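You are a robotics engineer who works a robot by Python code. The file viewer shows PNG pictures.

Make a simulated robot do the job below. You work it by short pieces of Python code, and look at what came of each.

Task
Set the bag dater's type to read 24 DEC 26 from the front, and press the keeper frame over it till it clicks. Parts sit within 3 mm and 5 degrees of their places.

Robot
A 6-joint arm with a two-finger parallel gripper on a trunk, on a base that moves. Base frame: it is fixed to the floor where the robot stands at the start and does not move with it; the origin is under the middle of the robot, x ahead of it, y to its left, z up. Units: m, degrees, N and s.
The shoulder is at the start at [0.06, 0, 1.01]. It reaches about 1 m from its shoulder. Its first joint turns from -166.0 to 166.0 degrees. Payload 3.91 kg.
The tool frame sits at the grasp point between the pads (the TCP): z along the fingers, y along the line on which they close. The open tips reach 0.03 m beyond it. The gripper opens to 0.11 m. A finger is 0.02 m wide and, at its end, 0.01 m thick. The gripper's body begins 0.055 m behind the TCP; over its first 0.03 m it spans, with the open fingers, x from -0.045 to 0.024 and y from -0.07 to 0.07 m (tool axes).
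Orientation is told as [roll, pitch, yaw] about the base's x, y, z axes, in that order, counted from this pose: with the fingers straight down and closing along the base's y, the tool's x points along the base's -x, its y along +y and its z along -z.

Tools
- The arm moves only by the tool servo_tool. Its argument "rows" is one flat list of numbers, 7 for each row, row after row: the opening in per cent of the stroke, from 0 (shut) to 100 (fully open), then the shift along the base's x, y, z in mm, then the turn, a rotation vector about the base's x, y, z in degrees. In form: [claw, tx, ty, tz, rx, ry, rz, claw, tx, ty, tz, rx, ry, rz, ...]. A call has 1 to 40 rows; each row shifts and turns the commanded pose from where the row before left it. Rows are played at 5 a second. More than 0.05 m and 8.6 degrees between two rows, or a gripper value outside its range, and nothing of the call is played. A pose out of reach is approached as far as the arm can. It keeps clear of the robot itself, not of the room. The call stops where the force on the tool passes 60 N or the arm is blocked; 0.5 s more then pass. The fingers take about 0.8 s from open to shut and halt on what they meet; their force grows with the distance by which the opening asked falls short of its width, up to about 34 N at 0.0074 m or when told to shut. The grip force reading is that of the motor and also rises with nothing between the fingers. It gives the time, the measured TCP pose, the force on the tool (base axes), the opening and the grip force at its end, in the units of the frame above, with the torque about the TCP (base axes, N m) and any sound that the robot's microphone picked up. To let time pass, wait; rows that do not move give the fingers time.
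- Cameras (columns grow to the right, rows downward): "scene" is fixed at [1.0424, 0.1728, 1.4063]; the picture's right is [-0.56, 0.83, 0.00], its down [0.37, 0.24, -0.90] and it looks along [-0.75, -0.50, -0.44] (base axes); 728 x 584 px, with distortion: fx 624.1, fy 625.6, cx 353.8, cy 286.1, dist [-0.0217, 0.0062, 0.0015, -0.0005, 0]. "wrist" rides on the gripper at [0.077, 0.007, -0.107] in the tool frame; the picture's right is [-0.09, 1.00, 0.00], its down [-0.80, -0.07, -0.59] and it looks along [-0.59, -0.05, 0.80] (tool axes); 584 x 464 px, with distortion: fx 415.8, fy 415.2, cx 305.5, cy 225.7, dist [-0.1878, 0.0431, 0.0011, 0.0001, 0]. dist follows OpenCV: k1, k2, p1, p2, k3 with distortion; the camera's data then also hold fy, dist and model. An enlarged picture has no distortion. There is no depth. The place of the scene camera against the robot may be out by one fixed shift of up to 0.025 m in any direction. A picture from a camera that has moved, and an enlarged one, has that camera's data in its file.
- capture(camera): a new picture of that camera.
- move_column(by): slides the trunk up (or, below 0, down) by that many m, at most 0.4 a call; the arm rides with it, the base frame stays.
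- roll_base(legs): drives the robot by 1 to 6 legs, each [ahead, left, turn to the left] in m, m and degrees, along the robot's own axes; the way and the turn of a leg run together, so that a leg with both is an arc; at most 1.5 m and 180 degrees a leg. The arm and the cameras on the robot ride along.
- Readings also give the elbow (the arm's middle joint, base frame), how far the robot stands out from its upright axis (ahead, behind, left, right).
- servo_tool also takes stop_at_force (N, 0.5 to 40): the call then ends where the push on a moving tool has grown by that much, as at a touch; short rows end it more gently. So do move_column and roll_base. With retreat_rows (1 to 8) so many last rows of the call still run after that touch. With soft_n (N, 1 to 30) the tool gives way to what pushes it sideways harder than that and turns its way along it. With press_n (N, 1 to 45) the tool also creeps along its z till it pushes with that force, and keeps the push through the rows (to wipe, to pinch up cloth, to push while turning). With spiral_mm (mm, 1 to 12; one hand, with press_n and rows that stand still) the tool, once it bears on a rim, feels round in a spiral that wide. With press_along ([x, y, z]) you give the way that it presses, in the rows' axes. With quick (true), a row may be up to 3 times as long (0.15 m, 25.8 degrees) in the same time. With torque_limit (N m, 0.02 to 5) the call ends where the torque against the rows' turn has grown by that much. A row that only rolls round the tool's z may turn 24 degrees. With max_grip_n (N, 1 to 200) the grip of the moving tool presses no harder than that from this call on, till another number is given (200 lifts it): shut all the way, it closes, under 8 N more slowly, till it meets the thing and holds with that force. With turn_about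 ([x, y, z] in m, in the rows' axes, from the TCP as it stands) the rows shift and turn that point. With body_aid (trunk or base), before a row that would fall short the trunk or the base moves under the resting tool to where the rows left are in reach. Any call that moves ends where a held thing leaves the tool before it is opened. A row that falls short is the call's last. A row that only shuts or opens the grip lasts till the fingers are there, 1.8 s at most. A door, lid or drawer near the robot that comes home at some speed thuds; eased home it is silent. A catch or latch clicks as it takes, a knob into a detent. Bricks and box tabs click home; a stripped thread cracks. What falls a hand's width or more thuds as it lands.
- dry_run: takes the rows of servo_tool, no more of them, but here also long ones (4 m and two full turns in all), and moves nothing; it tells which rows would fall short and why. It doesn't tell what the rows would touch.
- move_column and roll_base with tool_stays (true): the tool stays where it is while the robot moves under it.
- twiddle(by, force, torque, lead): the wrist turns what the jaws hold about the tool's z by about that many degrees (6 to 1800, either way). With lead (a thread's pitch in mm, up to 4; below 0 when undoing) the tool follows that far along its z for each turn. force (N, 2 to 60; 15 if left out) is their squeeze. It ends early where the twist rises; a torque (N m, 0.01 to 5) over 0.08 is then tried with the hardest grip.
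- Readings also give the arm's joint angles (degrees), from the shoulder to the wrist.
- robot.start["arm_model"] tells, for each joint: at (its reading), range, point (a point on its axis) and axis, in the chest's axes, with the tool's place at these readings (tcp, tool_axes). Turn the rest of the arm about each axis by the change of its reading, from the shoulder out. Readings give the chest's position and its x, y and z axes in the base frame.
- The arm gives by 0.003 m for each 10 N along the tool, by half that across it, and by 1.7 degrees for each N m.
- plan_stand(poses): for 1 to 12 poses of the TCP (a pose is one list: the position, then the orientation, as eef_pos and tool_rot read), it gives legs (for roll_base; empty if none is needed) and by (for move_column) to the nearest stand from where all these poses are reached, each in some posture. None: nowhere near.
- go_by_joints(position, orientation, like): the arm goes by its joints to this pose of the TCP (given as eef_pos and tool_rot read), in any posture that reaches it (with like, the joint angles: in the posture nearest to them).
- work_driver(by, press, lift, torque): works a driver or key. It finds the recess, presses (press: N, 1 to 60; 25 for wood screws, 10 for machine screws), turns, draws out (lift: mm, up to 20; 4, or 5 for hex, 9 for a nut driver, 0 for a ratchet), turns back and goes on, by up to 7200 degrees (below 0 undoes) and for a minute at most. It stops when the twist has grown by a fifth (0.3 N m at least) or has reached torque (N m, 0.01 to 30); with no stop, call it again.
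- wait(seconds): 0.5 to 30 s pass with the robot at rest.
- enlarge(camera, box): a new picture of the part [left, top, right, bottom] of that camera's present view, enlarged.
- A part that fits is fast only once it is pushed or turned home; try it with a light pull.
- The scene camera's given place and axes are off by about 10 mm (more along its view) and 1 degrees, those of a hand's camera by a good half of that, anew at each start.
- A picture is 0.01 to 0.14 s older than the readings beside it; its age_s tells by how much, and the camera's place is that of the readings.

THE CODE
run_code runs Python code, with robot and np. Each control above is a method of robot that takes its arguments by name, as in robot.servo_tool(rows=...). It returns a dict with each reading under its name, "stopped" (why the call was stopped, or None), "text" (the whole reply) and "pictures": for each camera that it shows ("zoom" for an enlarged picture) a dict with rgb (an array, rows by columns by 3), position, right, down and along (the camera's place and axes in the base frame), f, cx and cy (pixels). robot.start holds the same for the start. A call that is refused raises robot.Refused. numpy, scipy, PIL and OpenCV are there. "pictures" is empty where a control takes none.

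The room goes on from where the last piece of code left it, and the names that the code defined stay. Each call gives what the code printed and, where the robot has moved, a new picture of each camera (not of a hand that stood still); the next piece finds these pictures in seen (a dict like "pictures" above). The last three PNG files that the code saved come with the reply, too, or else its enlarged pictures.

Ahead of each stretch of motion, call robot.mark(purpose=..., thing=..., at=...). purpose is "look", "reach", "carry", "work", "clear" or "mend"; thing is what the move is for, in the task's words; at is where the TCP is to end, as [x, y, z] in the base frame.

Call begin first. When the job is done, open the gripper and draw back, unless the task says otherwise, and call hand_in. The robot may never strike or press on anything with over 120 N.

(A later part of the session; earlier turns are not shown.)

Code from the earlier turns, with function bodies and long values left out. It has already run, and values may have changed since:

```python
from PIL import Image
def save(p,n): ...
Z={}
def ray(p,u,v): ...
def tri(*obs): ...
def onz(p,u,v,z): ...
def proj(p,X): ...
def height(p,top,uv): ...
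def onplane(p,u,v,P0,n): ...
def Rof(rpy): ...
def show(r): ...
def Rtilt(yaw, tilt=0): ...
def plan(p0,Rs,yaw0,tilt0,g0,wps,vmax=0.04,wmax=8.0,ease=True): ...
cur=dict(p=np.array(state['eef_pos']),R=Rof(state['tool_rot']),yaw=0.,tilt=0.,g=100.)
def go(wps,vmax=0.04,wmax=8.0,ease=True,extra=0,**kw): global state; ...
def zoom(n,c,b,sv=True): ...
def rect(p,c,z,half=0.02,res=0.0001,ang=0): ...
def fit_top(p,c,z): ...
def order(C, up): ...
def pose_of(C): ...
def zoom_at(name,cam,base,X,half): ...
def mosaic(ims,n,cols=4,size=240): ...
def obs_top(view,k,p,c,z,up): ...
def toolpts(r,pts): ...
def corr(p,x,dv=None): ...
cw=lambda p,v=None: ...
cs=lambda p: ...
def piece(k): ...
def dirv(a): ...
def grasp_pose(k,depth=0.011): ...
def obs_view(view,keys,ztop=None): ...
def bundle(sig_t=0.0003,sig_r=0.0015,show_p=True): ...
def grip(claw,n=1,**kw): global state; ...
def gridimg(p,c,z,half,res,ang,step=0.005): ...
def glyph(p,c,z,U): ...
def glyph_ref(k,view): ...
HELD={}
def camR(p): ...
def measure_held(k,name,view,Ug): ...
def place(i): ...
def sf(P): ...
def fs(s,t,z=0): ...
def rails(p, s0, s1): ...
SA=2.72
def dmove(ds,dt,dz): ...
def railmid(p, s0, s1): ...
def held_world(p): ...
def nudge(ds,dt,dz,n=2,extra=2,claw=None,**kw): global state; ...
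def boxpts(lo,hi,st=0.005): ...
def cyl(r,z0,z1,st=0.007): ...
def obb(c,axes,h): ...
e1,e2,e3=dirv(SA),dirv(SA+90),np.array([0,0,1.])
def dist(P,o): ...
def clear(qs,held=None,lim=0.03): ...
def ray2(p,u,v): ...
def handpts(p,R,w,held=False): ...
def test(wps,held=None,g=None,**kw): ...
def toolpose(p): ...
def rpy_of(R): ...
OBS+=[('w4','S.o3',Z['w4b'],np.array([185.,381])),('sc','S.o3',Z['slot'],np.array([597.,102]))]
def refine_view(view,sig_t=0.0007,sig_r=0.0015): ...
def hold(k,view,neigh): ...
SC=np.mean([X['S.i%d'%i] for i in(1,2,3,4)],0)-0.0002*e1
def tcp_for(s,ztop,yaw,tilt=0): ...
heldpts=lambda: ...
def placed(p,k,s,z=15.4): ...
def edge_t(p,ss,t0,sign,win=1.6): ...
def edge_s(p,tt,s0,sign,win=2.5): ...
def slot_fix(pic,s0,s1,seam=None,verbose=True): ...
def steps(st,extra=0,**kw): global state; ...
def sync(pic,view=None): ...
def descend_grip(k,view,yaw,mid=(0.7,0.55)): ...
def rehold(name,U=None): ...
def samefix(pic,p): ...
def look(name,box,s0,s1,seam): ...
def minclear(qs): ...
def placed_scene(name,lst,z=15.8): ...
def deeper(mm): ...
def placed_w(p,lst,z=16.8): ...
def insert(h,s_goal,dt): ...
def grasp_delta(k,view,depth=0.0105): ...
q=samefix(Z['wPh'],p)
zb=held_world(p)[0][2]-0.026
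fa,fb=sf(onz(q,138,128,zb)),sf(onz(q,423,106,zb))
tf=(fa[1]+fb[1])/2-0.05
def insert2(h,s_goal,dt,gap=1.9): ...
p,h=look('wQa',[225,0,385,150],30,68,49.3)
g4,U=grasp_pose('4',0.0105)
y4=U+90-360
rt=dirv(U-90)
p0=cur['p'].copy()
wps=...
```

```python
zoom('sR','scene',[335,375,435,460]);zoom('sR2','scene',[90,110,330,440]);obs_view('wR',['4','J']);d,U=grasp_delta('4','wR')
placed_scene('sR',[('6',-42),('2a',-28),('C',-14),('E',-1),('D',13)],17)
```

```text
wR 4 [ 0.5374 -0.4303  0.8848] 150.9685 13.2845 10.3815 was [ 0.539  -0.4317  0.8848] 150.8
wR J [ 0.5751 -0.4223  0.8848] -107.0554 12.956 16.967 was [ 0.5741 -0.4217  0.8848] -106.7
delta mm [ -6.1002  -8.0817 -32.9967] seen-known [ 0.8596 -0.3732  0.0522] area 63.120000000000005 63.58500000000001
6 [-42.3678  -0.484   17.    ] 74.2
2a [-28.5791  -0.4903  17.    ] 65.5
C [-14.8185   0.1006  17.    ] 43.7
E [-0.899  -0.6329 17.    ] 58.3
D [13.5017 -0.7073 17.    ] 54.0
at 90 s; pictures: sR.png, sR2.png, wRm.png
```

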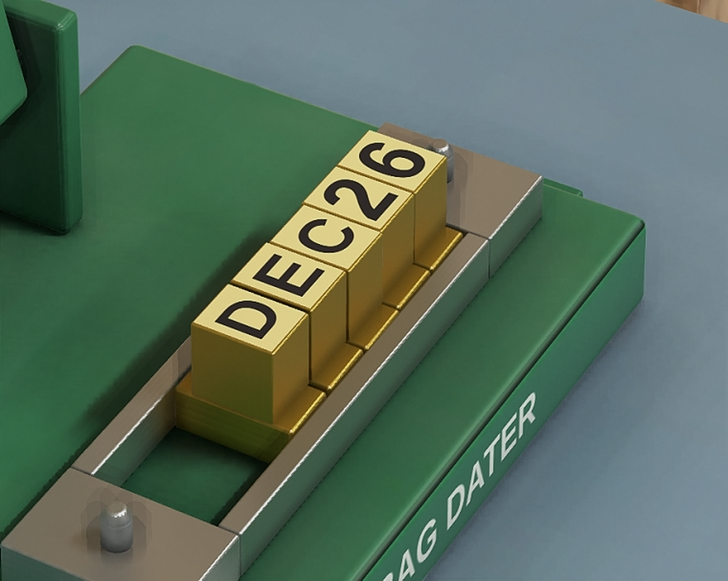

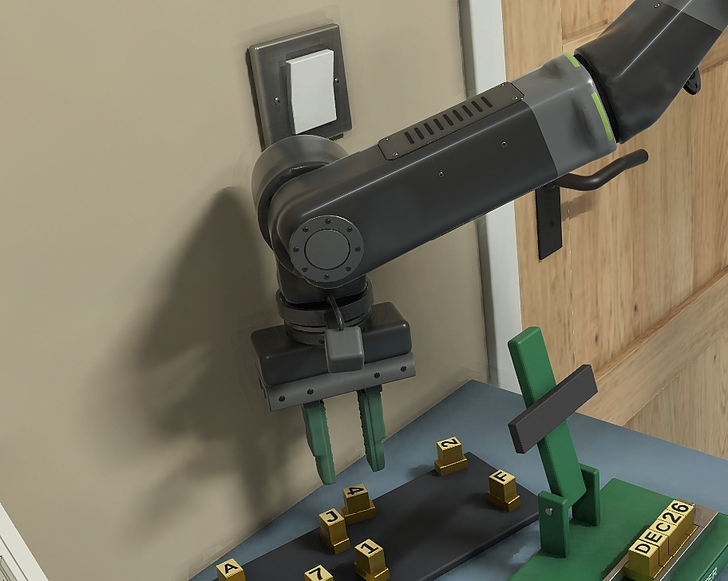

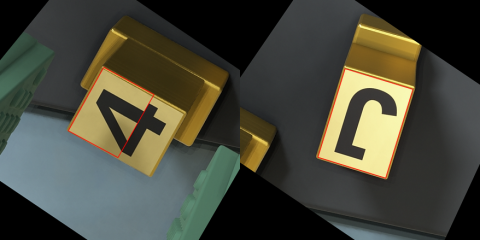

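```python
OBS[:]=[o for o in OBS if o[0]!='wR'];OFF=0.0046
r=descend_grip('4','wR',y4,mid=(0.7,0.6))
```

```text
sync mm [ 2.075  -1.0173  0.1619]
delta mm [ -6.2468  -8.3434 -33.0776] seen-known [ 0.8596 -0.3732  0.0522] area 63.120000000000005 63.58500000000001
{'time': 91.7, 'eef_pos': [0.5369, -0.4367, 0.9049], 'tool_rot': [-0.1, 0.0, -119.1], 'contact_force': [0.5, 1.0, -0.1], 'wrist_torque': [-0.02, 0.0, 0.01], 'width': 0.0282, 'grasp_force': 0.1, 'joint angles': [36.6, 55.7, 0.0, 56.8, -0.1, 67.5, 82.5], 'stopped': None}
err mm [-0.7459 -0.6029  0.4679] deg [0.0487 0.0873 0.1407]
{'time': 92.6, 'eef_pos': [0.5372, -0.4362, 0.9048], 'tool_rot': [-0.4, 0.1, -119.2], 'contact_force': [-0.8, -0.2, -0.8], 'wrist_torque': [-0.02, -0.03, -0.02], 'width': 0.0171, 'grasp_force': 19.0, 'joint angles': [36.6, 55.7, 0.0, 56.6, 0.0, 67.8, 82.5], 'stopped': None}
at 93 s; pictures: scene, wrist
```

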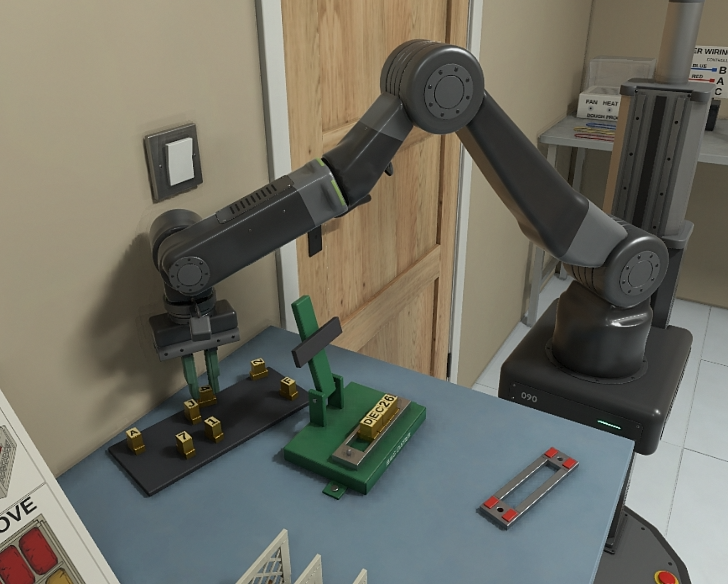

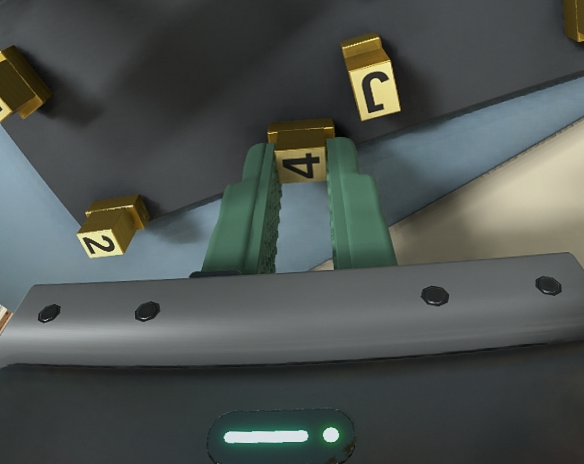

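```python
hold('4','wS',['J'])
sync(Z['wSh'],'wS')
p0=cur['p'].copy();hv=tcp_for(32,30.5,SA);print(hv)
wps=[(p0+rt*0.005+[0,0,0.034],y4,0,0),([0.585,-0.375,0.975],-100,0,0),([0.622,-0.26,0.99],-58,0,0),([0.585,-0.187,0.98],-22,0,0),(hv+[0.024,0.002,0.024],0,0,0),(hv,SA,0,0)]
rows,qs=test(wps,heldpts(),vmax=0.03,wmax=8.4);print(qs[:4,:4],qs[-4:,:4])
```

```text
wS J [ 0.5748 -0.4224  0.8848] -107.0603 12.9731 16.978 was [ 0.5741 -0.4217  0.8848] -106.7
view wS [-0.548   0.9824  0.6703] [ 0.0023 -0.0017  0.0117]
held 4 moved mm [-0.815   0.5331  0.0522] area 63.7 63.6 in tool mm [ 4.2419 -0.3708 19.823 ]
sync mm [-1.1365  0.9839  0.2338]
[ 0.51   -0.1824  0.9323]
20 rows
{'wrist-switch': (13, 0.0), 'housing-wall': (14, 0.0), 'flange-switch': (15, 1.0), 'wrist-wall': (15, 0.0), 'housing-platen': (22, 19.0), 'flange-wall': (26, 0.0)}
[[   0.5367   -0.4347    0.9145 -119.2407]
 [   0.5384   -0.4317    0.9353 -119.2407]
 [   0.5507   -0.4177    0.9553 -115.5744]
 [   0.568    -0.3986    0.9666 -108.6669]] [[ 0.5546 -0.1815  0.9678 -6.1504]
 [ 0.5315 -0.1805  0.9545  0.4224]
 [ 0.5165 -0.1816  0.9397  2.3575]
 [ 0.51   -0.1824  0.9323  2.72  ]]
at 93 s; pictures: wSm.png, wSh.png, hv.png
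```

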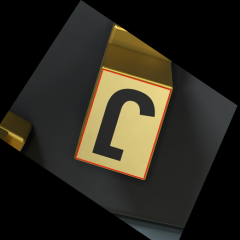

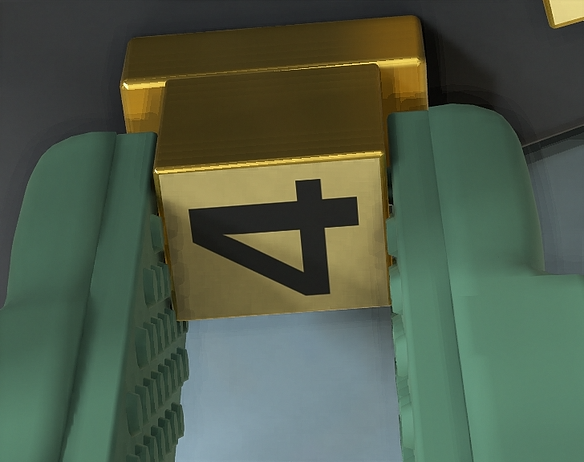

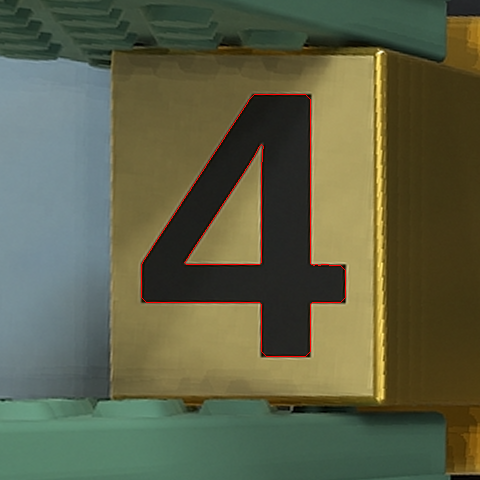

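```python
robot.mark(purpose='carry',thing='type 4',at=tcp_for(26.6,16.6,SA).tolist())
r=go(wps,vmax=0.03,wmax=8.4,extra=2)
```

```text
{'time': 97.1, 'eef_pos': [0.51, -0.1819, 0.9334], 'tool_rot': [0.0, 0.1, 3.0], 'contact_force': [-0.7, -0.9, -0.5], 'wrist_torque': [-0.01, 0.04, 0.03], 'width': 0.0171, 'grasp_force': 19.1, 'joint angles': [14.3, 36.3, 0.0, 88.8, -0.1, 54.9, -17.3], 'stopped': None}
err mm [-0.0424  0.5452  1.0823] deg [-0.005   0.0999  0.28  ]
at 97 s; pictures: scene, wrist
```

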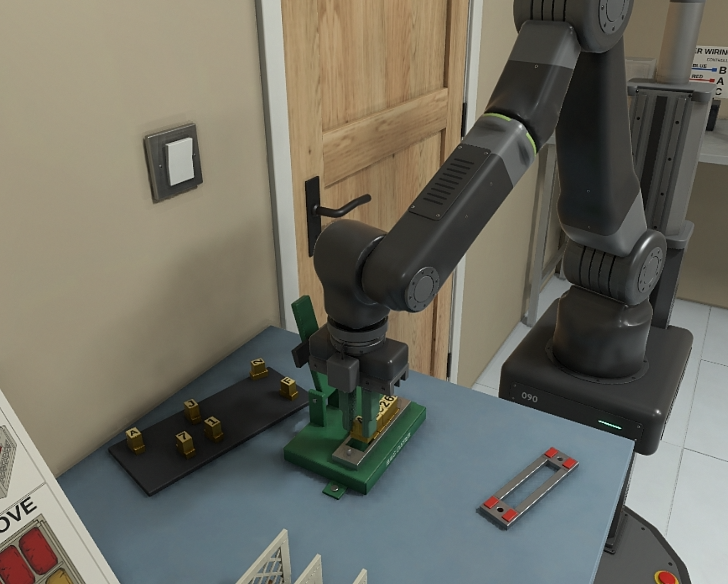

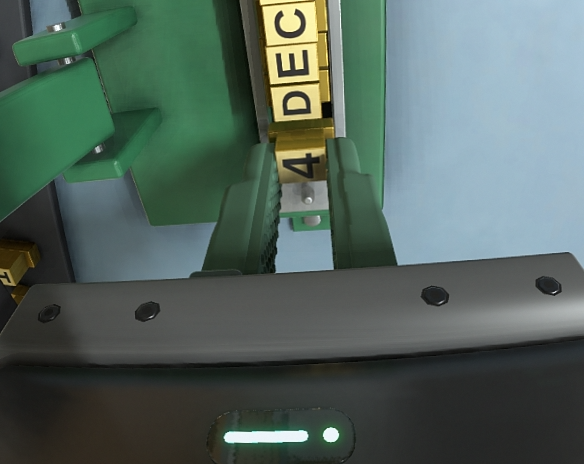

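```python
zoom('wTh','wrist',[245,105,365,205]);rehold('wTh')
p,h=look('wTa',[215,0,395,150],-20,20,None)
placed_w(p,[('C',-15),('E',-1),('D',13.5)])
Image.fromarray(gridimg(p,fs(15,0),SC[2],0.02,0.00005,SA)[:, 300:]).save('g1.png')
```

```text
shift in grip (s,t) [-0.008   0.0157] area 63.2
fix: width 36.33 slope deg -0.02 inliers 21 shift [-0.     -0.9    -0.1561]
held [32.2923 -0.186  30.1735] 0.33
C [-14.8896   0.358   16.8   ] 42.4 43.4
E [-1.0961 -0.3908 16.8   ] 56.9 57.9
D [13.1717 -0.43   16.8   ] 52.5 52.2
at 97 s; pictures: wTh.png, wTa.png, g1.png
```

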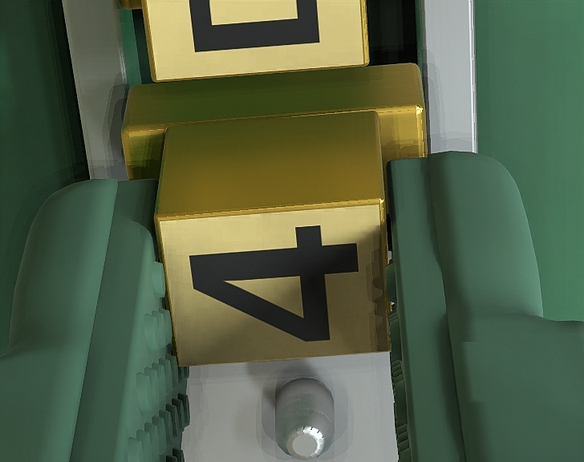

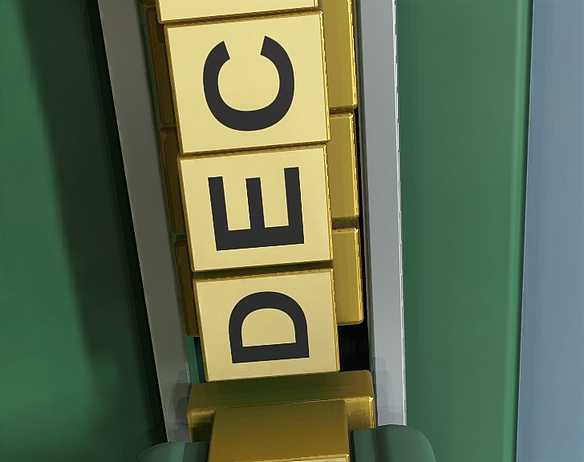

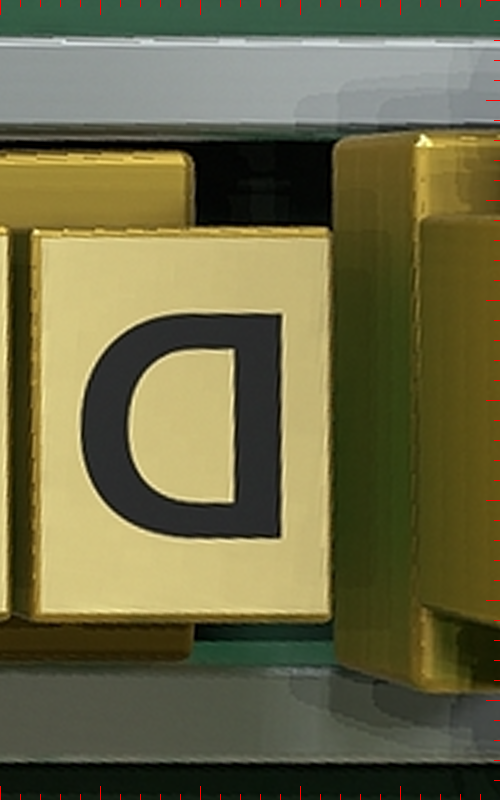

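```python
r=insert2(h,26.3,0.0,gap=2.6)
p,h=look('wUa',[215,0,395,190],-18,16,None);placed_w(p,[('C',-15),('E',-1),('D',13)]);zoom('wUb','wrist',[255,150,365,270]);zoom('sU','scene',[335,385,435,470])
```

```text
{'time': 100.2, 'eef_pos': [0.5042, -0.1837, 0.9183], 'tool_rot': [0.0, -0.1, 3.0], 'contact_force': [2.3, 1.0, -0.8], 'wrist_torque': [0.02, -0.1, -0.02], 'width': 0.0171, 'grasp_force': 18.6, 'joint angles': [14.6, 37.2, 0.0, 90.4, 0.0, 52.3, -17.6], 'stopped': "stopped in row 12: the force on the tool changed by as much as was asked; the commanded pose now lies on the row's line, as far along as the tool got"}
  >> stopped in row 12: the force on the tool changed by as much as was asked; the commanded pose now lies on the row's line, as far along as the tool got
fix: width 36.38 slope deg 0.0 inliers 21 shift [ 0.     -1.125  -0.8485]
held [27.631  -0.6817 15.5441] 0.3
C [-14.2423   0.3219  16.8   ] 42.6 43.4
E [-0.4596 -0.4254 16.8   ] 57.2 57.9
D [13.082  -0.4273 16.8   ] 52.8 52.2
at 100 s; pictures: scene, wrist, wUa.png, wUb.png, sU.png
```

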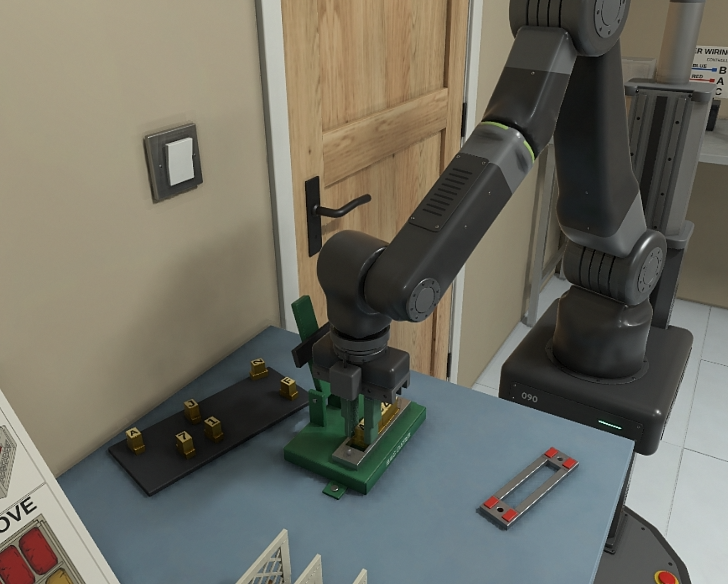

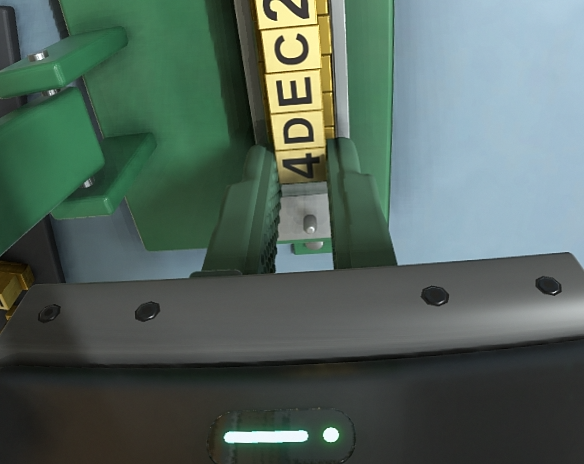

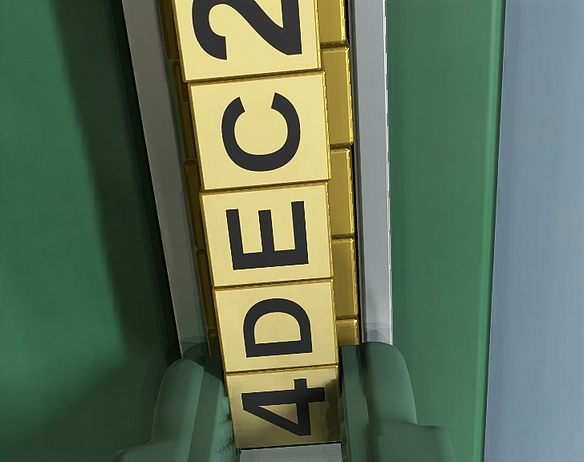

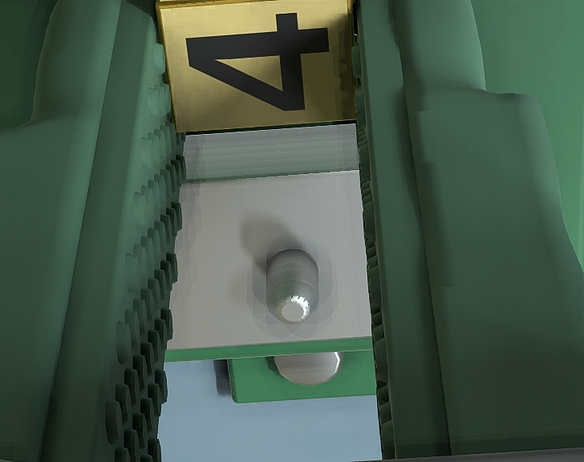

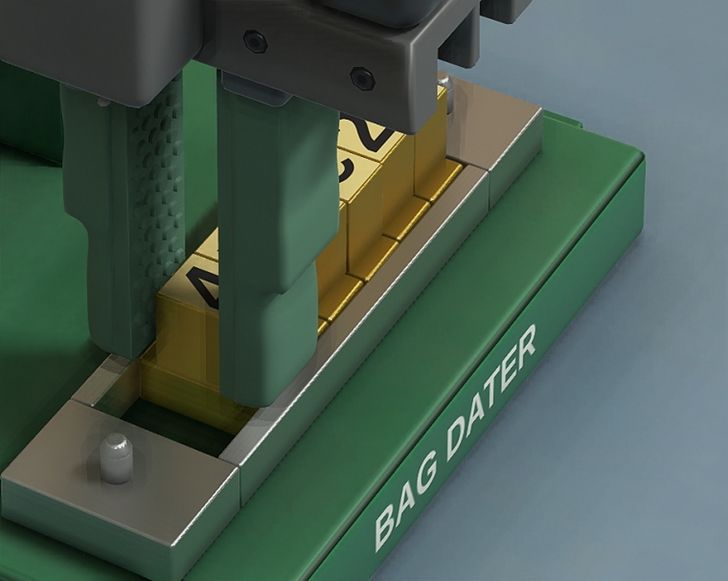

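```python
sync(Z['wUa'])
gb,U=grasp_pose('2b',0.0105);yb=U-90;print(gb,yb);rt=dirv(U-90)
p0=cur['p'].copy()
wps=[(p0+[0.0,0,0.030],SA,0,25.5),([0.42,-0.185,0.975],-15,0,25.5),([0.35,-0.27,0.985],-55,0,25.5),([0.385,-0.385,0.978],-95,0,25.5),(gb+rt*0.008+[-0.008,0,0.055],yb+2,0,25.5),(gb+rt*0.006+[0,0,0.033],yb,0,25.5)]
rows,qs=test(wps,g=25.5,vmax=0.033)
clear(np.array([[*(gb+rt*0.006+[0,0,0.033]),yb,0,26],[*(gb+rt*0.002+[0,0,0.013]),yb,0,26],[*gb,yb,0,26]]))
print(robot.dry_run(rows=rows.ravel().tolist())['text'])
```

```text
sync mm [ 1.6137  0.4938 -0.0452]
[ 0.4477 -0.4089  0.9044] -115.34090491426846
19 rows
{'housing-platen': (22, 0.0), 'wrist-switch': (22, 17.0), 'camera-lever': (24, 18.0)}
{'camera-lever': (15, 1.0), 'wrist-switch': (23, 0.0)}
every row is in reach
at 100 s; pictures: scene, wrist
```

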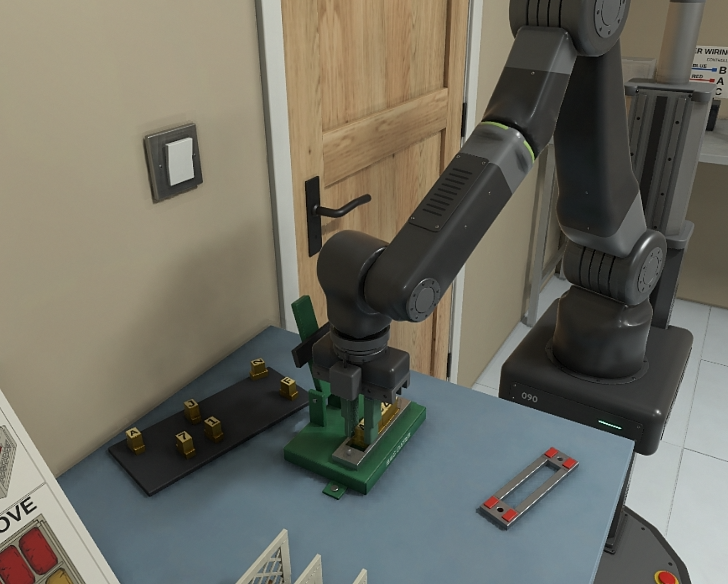

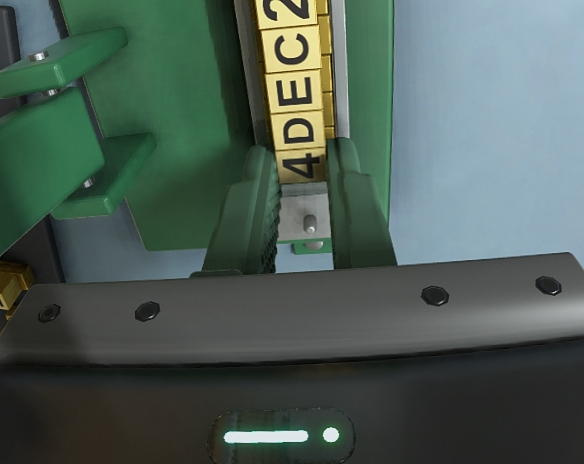

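```python
robot.mark(purpose='clear',thing='type 4',at=(p0+[0,0,0.03]).tolist())
r=grip(25.5)
robot.mark(purpose='reach',thing='type 2',at=gb.tolist())
r=go(wps,vmax=0.033,extra=2)
```

```text
{'time': 101.0, 'eef_pos': [0.5028, -0.1834, 0.9185], 'tool_rot': [0.0, 0.0, 3.0], 'contact_force': [-0.2, 0.4, -1.1], 'wrist_torque': [-0.01, -0.01, 0.01], 'width': 0.0282, 'grasp_force': 0.0, 'joint angles': [14.6, 37.1, 0.0, 90.5, 0.0, 52.3, -17.5], 'stopped': None}
{'time': 105.3, 'eef_pos': [0.4431, -0.4155, 0.9368], 'tool_rot': [-0.3, 0.2, -115.2], 'contact_force': [-0.3, 0.5, -0.2], 'wrist_torque': [-0.02, -0.01, 0.02], 'width': 0.0282, 'grasp_force': 0.0, 'joint angles': [40.7, 44.2, 0.0, 73.2, 0.1, 62.7, 74.5], 'stopped': None}
err mm [-2.0779 -1.1384 -0.6487] deg [0.3089 0.1859 0.1414]
at 105 s; pictures: scene, wrist
```

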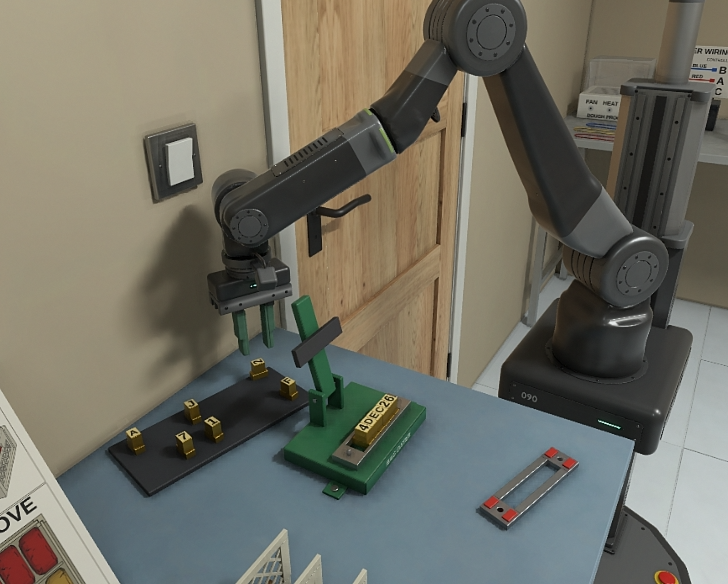

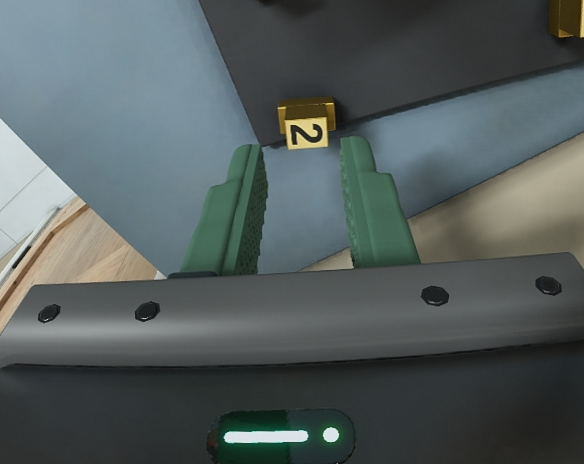

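```python
zoom('sV','scene',[335,385,435,470]);zoom('sV2','scene',[150,170,400,440])
c,_=piece('2b');zoom_at('wV2b','wrist',cw(seen['wrist']),c,42);d,U=grasp_delta('2b','wV')
placed_scene('sV',[('6',-42),('2a',-28),('C',-14),('E',-1),('D',13),('4',26.5)],17)
```

```text
delta mm [  4.6381   5.9676 -32.7076] seen-known [ 0.7394 -0.3916 -0.0487] area 64.39250000000001 64.65750000000001
6 [-42.3541  -0.4651  17.    ] 74.3
2a [-28.5659  -0.4787  17.    ] 65.2
C [-14.821   0.16   17.   ] 43.8
E [-0.9138 -0.5655 17.    ] 58.1
D [12.754  -0.5766 17.    ] 53.7
4 [26.6529 -0.7379 17.    ] 63.7
at 105 s; pictures: sV.png, sV2.png
```

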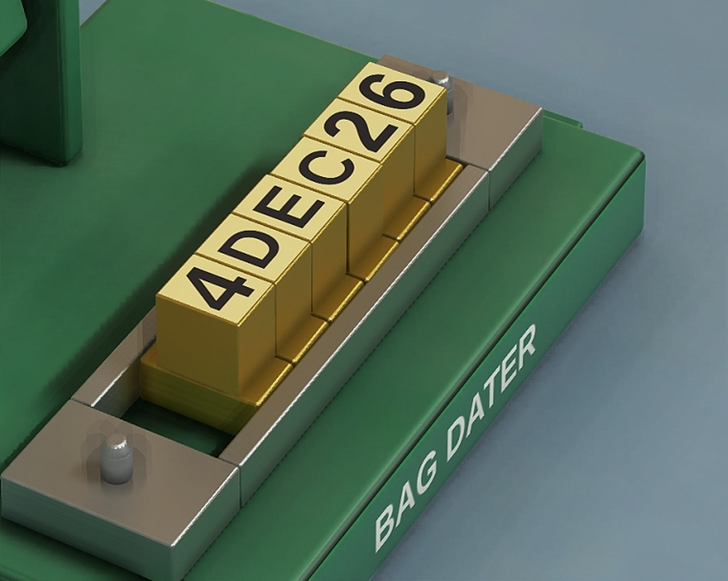

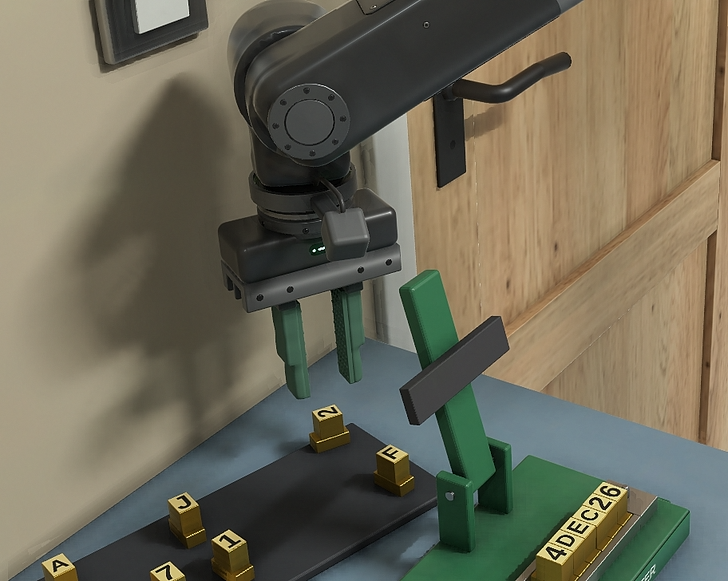

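```python
OFF=0.0047
r=descend_grip('2b','wV',yb,mid=(0.8,0.55))
```

```text
sync mm [-1.3307 -0.9366 -0.5033]
delta mm [  4.6809   6.058  -32.456 ] seen-known [ 0.7394 -0.3916 -0.0487] area 64.39250000000001 64.65750000000001
{'time': 106.8, 'eef_pos': [0.4481, -0.4093, 0.9034], 'tool_rot': [-0.2, 0.2, -115.0], 'contact_force': [-0.5, -0.8, 0.2], 'wrist_torque': [-0.02, 0.02, 0.01], 'width': 0.0282, 'grasp_force': 0.1, 'joint angles': [39.9, 46.7, 0.0, 74.8, 0.2, 58.7, 75.1], 'stopped': None}
err mm [-0.4281 -0.0599 -1.0895] deg [0.2661 0.0959 0.3413]
{'time': 108.1, 'eef_pos': [0.4483, -0.4093, 0.9037], 'tool_rot': [-0.3, 0.1, -115.0], 'contact_force': [0.3, 0.3, -1.2], 'wrist_torque': [0.0, -0.02, 0.0], 'width': 0.017, 'grasp_force': 19.9, 'joint angles': [39.9, 46.8, 0.0, 74.7, 0.0, 58.8, 75.3], 'stopped': None}
at 108 s; pictures: scene, wrist
```

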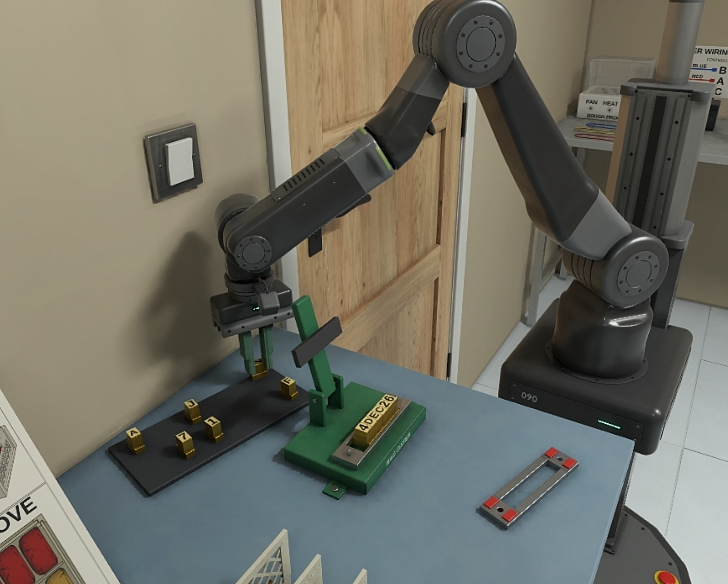

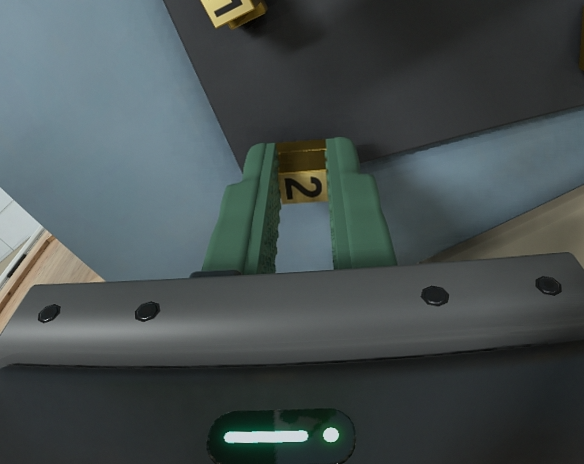

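```python
hold('2b','wW',[])
sync(Z['wWh'])
p0=cur['p'].copy();hv=tcp_for(43,46,SA-180);print(hv)
wps=[(p0+rt*0.004+[0,0,0.04],yb,0,0),([0.50,-0.405,0.98],-122,0,0),([0.60,-0.345,0.99],-140,0,0),([0.615,-0.24,0.985],-158,0,0),(hv+[0.035,0.0,0.018],-174,0,0),(hv,SA-180,0,0)]
rows,qs=test(wps,heldpts(),vmax=0.03,wmax=8.4);print(qs[:4,:4],qs[-4:,:4])
```

```text
held 2b moved mm [ 0.7672  0.2842 -0.0487] area 63.8 64.7 in tool mm [-4.1388 -0.0519 18.9936]
sync mm [-0.1566  0.0454 -0.486 ]
[ 0.5209 -0.1824  0.947 ]
18 rows
{'camera-lever': (16, 0.5), 'wrist-switch': (25, 1.0), 'housing-platen': (25, 17.0)}
[[   0.4475   -0.4105    0.9139 -115.3409]
 [   0.4467   -0.4125    0.9353 -115.3409]
 [   0.4572   -0.4116    0.9602 -116.5769]
 [   0.4819   -0.4082    0.9743 -119.5857]] [[   0.5746   -0.1882    0.9717 -170.8964]
 [   0.5488   -0.1824    0.9618 -174.9192]
 [   0.5297   -0.1824    0.9519 -176.7296]
 [   0.5209   -0.1824    0.947  -177.28  ]]
at 108 s; pictures: wWh.png, hv.png
```

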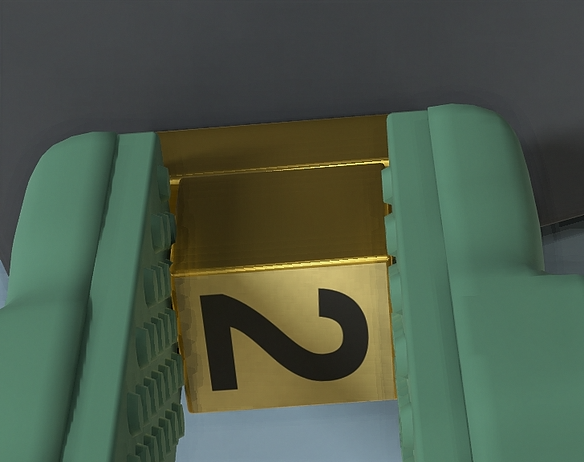

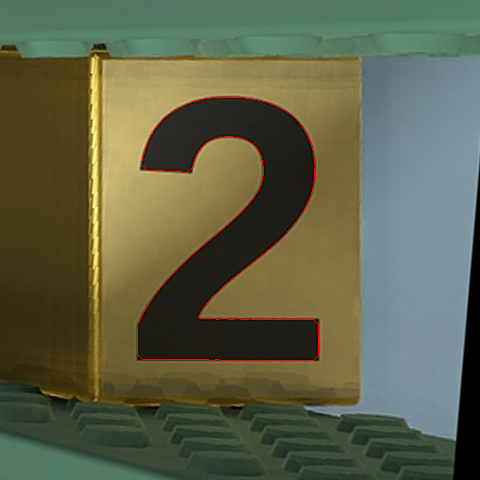

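```python
hv=tcp_for(45,33,SA-180)
wps[-2]=(hv+[0.022,0.0,0.028],-175,0,0);wps[-1]=(hv,SA-180,0,0)
rows,qs=test(wps,heldpts(),vmax=0.03,wmax=8.4);print([sf(x[:3]+Rtilt(x[3])@HELD['tool']).round(1) for x in qs[-4:]])
robot.mark(purpose='carry',thing='type 2',at=tcp_for(41.5,16.6,SA-180).tolist())
r=go(wps,vmax=0.03,wmax=8.4,extra=2)
```

```text
18 rows
{'camera-lever': (16, 0.5), 'housing-platen': (22, 17.0), 'wrist-switch': (25, 1.0)}
[array([88.6, -9.3, 70.3]), array([63.8, -1. , 58.6]), array([50.4, -0.3, 41.6]), array([45.,  0., 33.])]
{'time': 112.2, 'eef_pos': [0.5237, -0.182, 0.9356], 'tool_rot': [-0.1, 0.0, -177.1], 'contact_force': [-0.7, 0.1, -0.3], 'wrist_torque': [-0.01, 0.01, 0.02], 'width': 0.017, 'grasp_force': 19.8, 'joint angles': [13.9, 37.3, 0.0, 86.3, 0.1, 56.4, 163.2], 'stopped': None}
err mm [0.7552 0.2554 1.6117] deg [0.0999 0.0049 0.18  ]
at 112 s; pictures: scene, wrist
```

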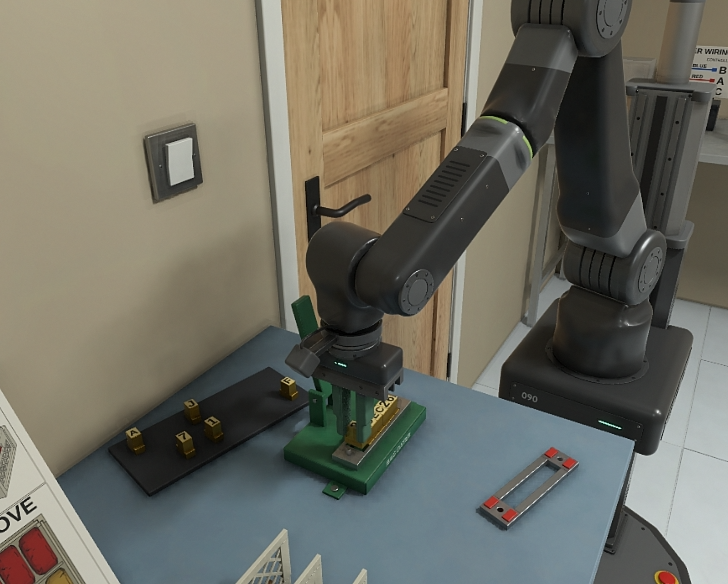

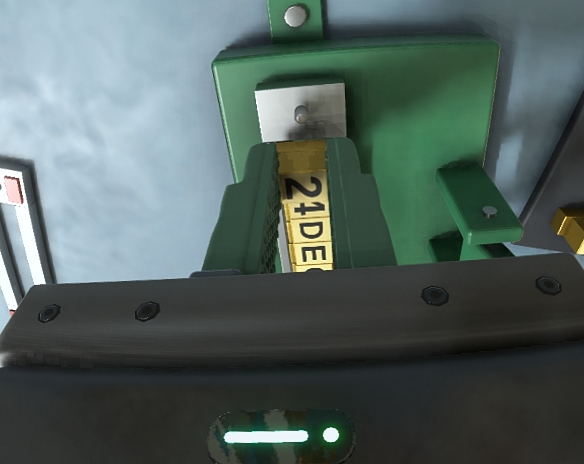

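```python
zoom('wXh','wrist',[245,115,365,215],False);rehold('wXh')
zoom('wXa','wrist',[225,40,385,170]);zoom('wXb','wrist',[255,150,365,270]);zoom('sX','scene',[325,385,415,475])
p=slot_fix(Z['wXa'],56,71,None);hc,hu=held_world(p);print(sf(hc),hu+90-SA)
print('end',np.median(edge_s(p,np.linspace(-15,15,11),72.9,1,2.5)))
placed_w(samefix(Z['wXb'],p),[('D',12.7),('E',-1)])
```

```text
shift in grip (s,t) [ 0.037  -0.0071] area 63.8
fix: width 36.4 slope deg 0.18 inliers 21 shift [ 0.      0.2    -1.0261]
[46.6809  0.3693 33.4735] 0.1963762278105734
end 74.1
D [13.974 -0.212 16.8  ] 52.5 52.2
E [ 0.4061 -0.2139 16.8   ] 57.1 57.9
at 112 s; pictures: wXa.png, wXb.png, sX.png
```

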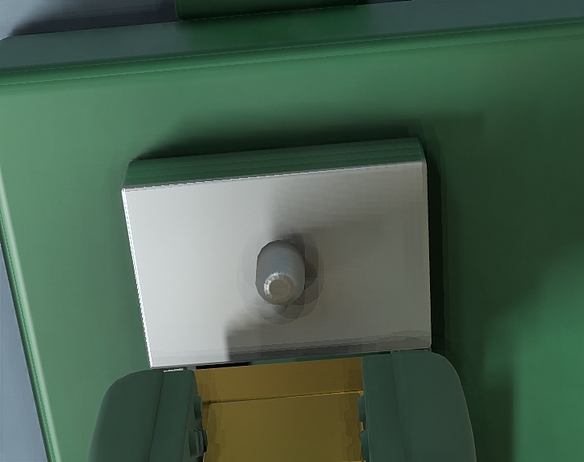

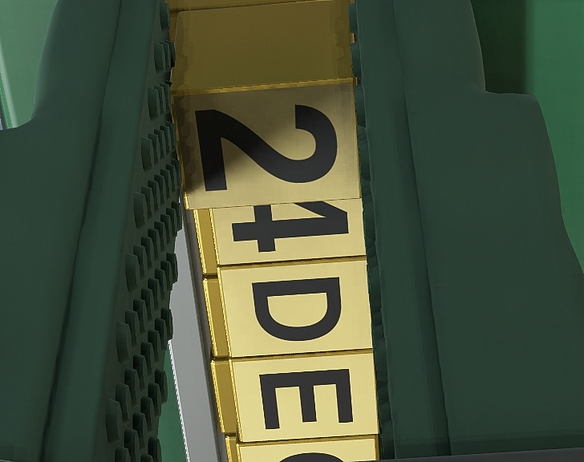

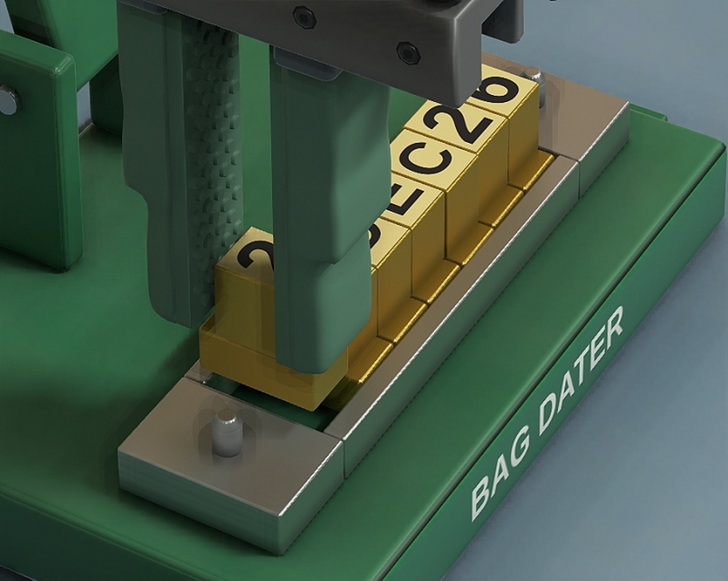

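```python
def scene_t(name,uv,t): return sf(onplane(cs(Z[name]),*uv,fs(0,t),e2))
print('top',scene_t('sX',(215,262),0.37-9-0.25),'foot',scene_t('sX',(312,411),0.37+12.8-0.25),'ref 4',scene_t('sV',(156,293),-0.45-9-0.25),'ref end',scene_t('sX',(343,440),18.2))
h=sf(hc)-[1.25,0,0]
r=nudge(41.5-h[0],-h[1],28-h[2],n=3)
zoom('wYa','wrist',[225,40,385,170]);zoom('wYb','wrist',[255,150,365,270],False);zoom('sY','scene',[325,385,415,475])
p=slot_fix(Z['wYa'],53,71,None);hc,hu=held_world(p);en=np.median(edge_s(p,np.linspace(-15,15,11),72.9,1,3));h=sf(hc)-[en-72.9,0,0];print('held',h,'end',en)
placed_w(samefix(Z['wYb'],p),[('D',12.7),('E',-1)])
Image.fromarray(gridimg(p,fs(55+en-72.9,0),SC[2],0.02,0.00005,SA)).save('g1.png')
```

```text
top [51.6063 -8.88   33.8051] foot [52.5586 12.92    7.4127] ref 4 [32.4482 -9.7    16.1931] ref end [49.9198 18.2     0.5454]
{'time': 113.3, 'eef_pos': [0.5182, -0.1824, 0.93], 'tool_rot': [-0.1, 0.0, -177.0], 'contact_force': [0.4, -0.7, -0.9], 'wrist_torque': [0.01, -0.01, 0.03], 'width': 0.017, 'grasp_force': 19.9, 'joint angles': [14.1, 37.4, 0.0, 87.3, 0.0, 55.2, 163.0], 'stopped': None}
mean force [-0.36, -0.05, -0.57]
fix: width 36.4 slope deg 0.15 inliers 21 shift [ 0.      0.1    -1.0675]
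held [41.0571  0.0991 28.0365] end 74.54999999999998
D [14.2914 -0.1355 16.8   ] 52.7 52.2
E [ 0.6919 -0.1146 16.8   ] 57.2 57.9
at 113 s; pictures: scene, wrist, wYa.png, sY.png, g1.png
```

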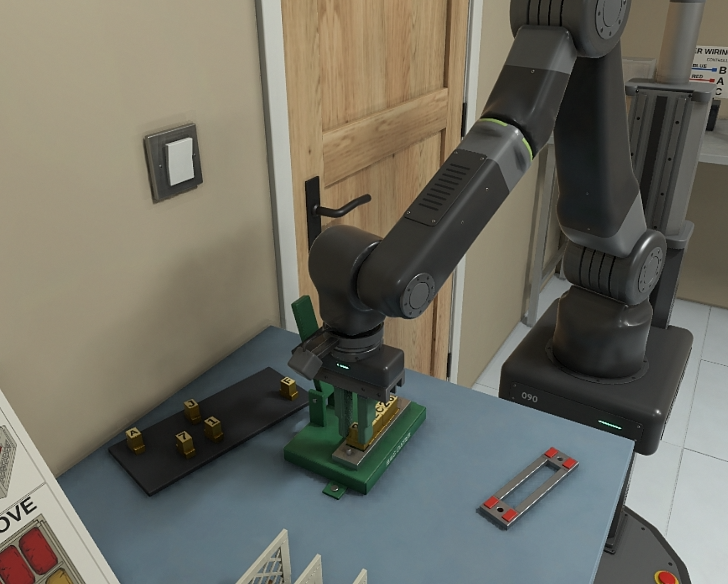

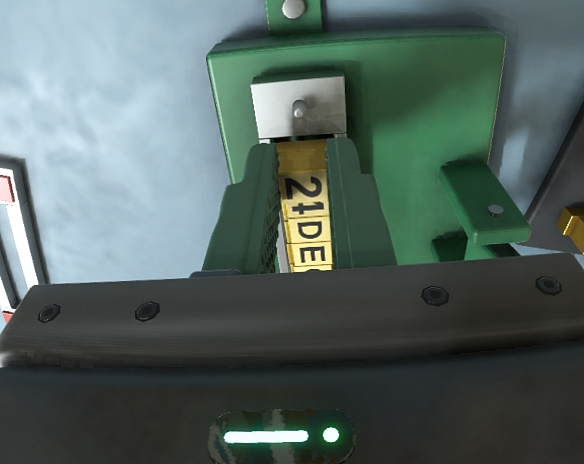

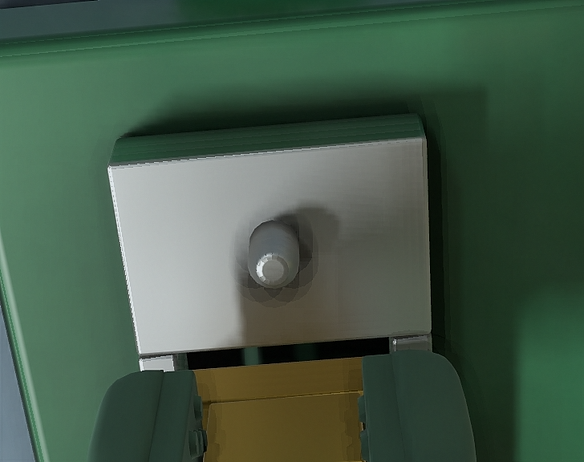

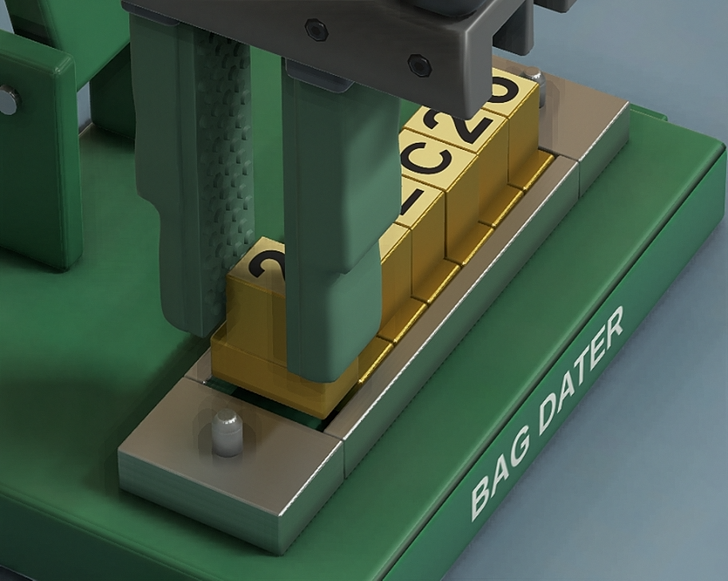

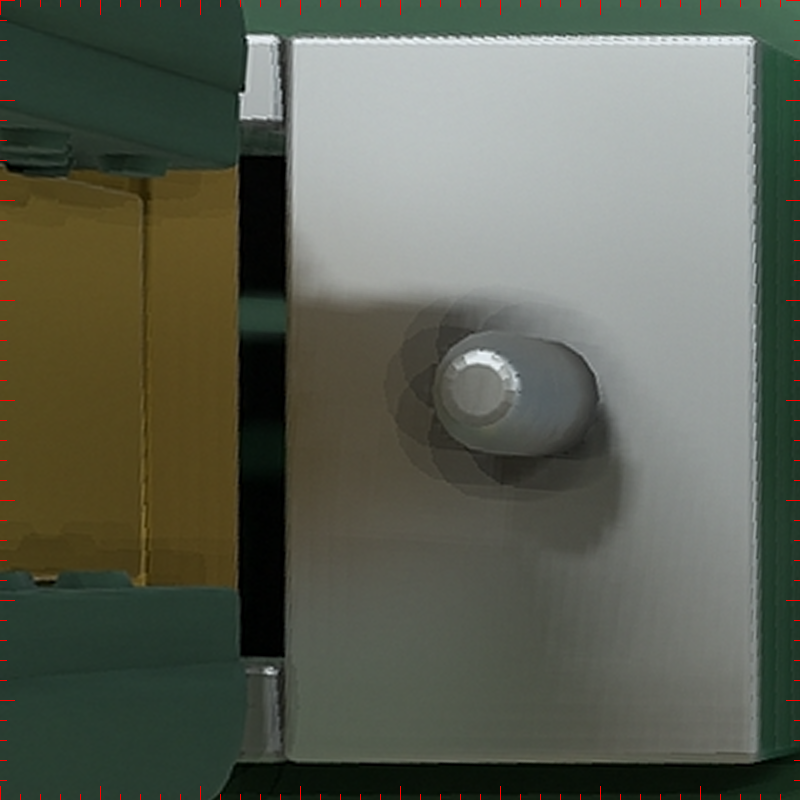

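```python
r=steps([(0.3,0,-0.7),(0,0,-1.6),(0,0,-2.2),(0,0,-2.6),(0,0,-2.2),(0,0,-1.3),(0,0,-.9),(0,0,-.9),(0,0,-.9),(0,0,-.9)],stop_at_force=3)
zoom('wZa','wrist',[225,40,385,170],False);zoom('wZb','wrist',[255,130,365,270]);zoom('sZ','scene',[325,385,415,475])
p=slot_fix(Z['wZa'],54,71,None);hc,hu=held_world(p);en=np.median(edge_s(p,np.linspace(-15,15,11),72.9,1,3));h=sf(hc)-[en-72.9,0,0];print('held',h,'end',en)
```

```text
{'time': 115.6, 'eef_pos': [0.52, -0.1843, 0.9179], 'tool_rot': [-0.1, 0.1, -177.0], 'contact_force': [0.0, 0.8, -0.3], 'wrist_torque': [0.02, -0.02, -0.01], 'width': 0.017, 'grasp_force': 19.7, 'joint angles': [14.2, 38.5, 0.0, 87.8, 0.1, 53.7, 162.9], 'stopped': "stopped in row 9: the force on the tool changed by as much as was asked; the commanded pose now lies on the row's line, as far along as the tool got"}
  >> stopped in row 9: the force on the tool changed by as much as was asked; the commanded pose now lies on the row's line, as far along as the tool got
fix: width 36.27 slope deg 0.22 inliers 21 shift [-0.      0.0625  0.355 ]
held [40.7263 -0.2967 16.3916] end 74.02499999999999
at 116 s; pictures: scene, wrist, wZb.png, sZ.png
```

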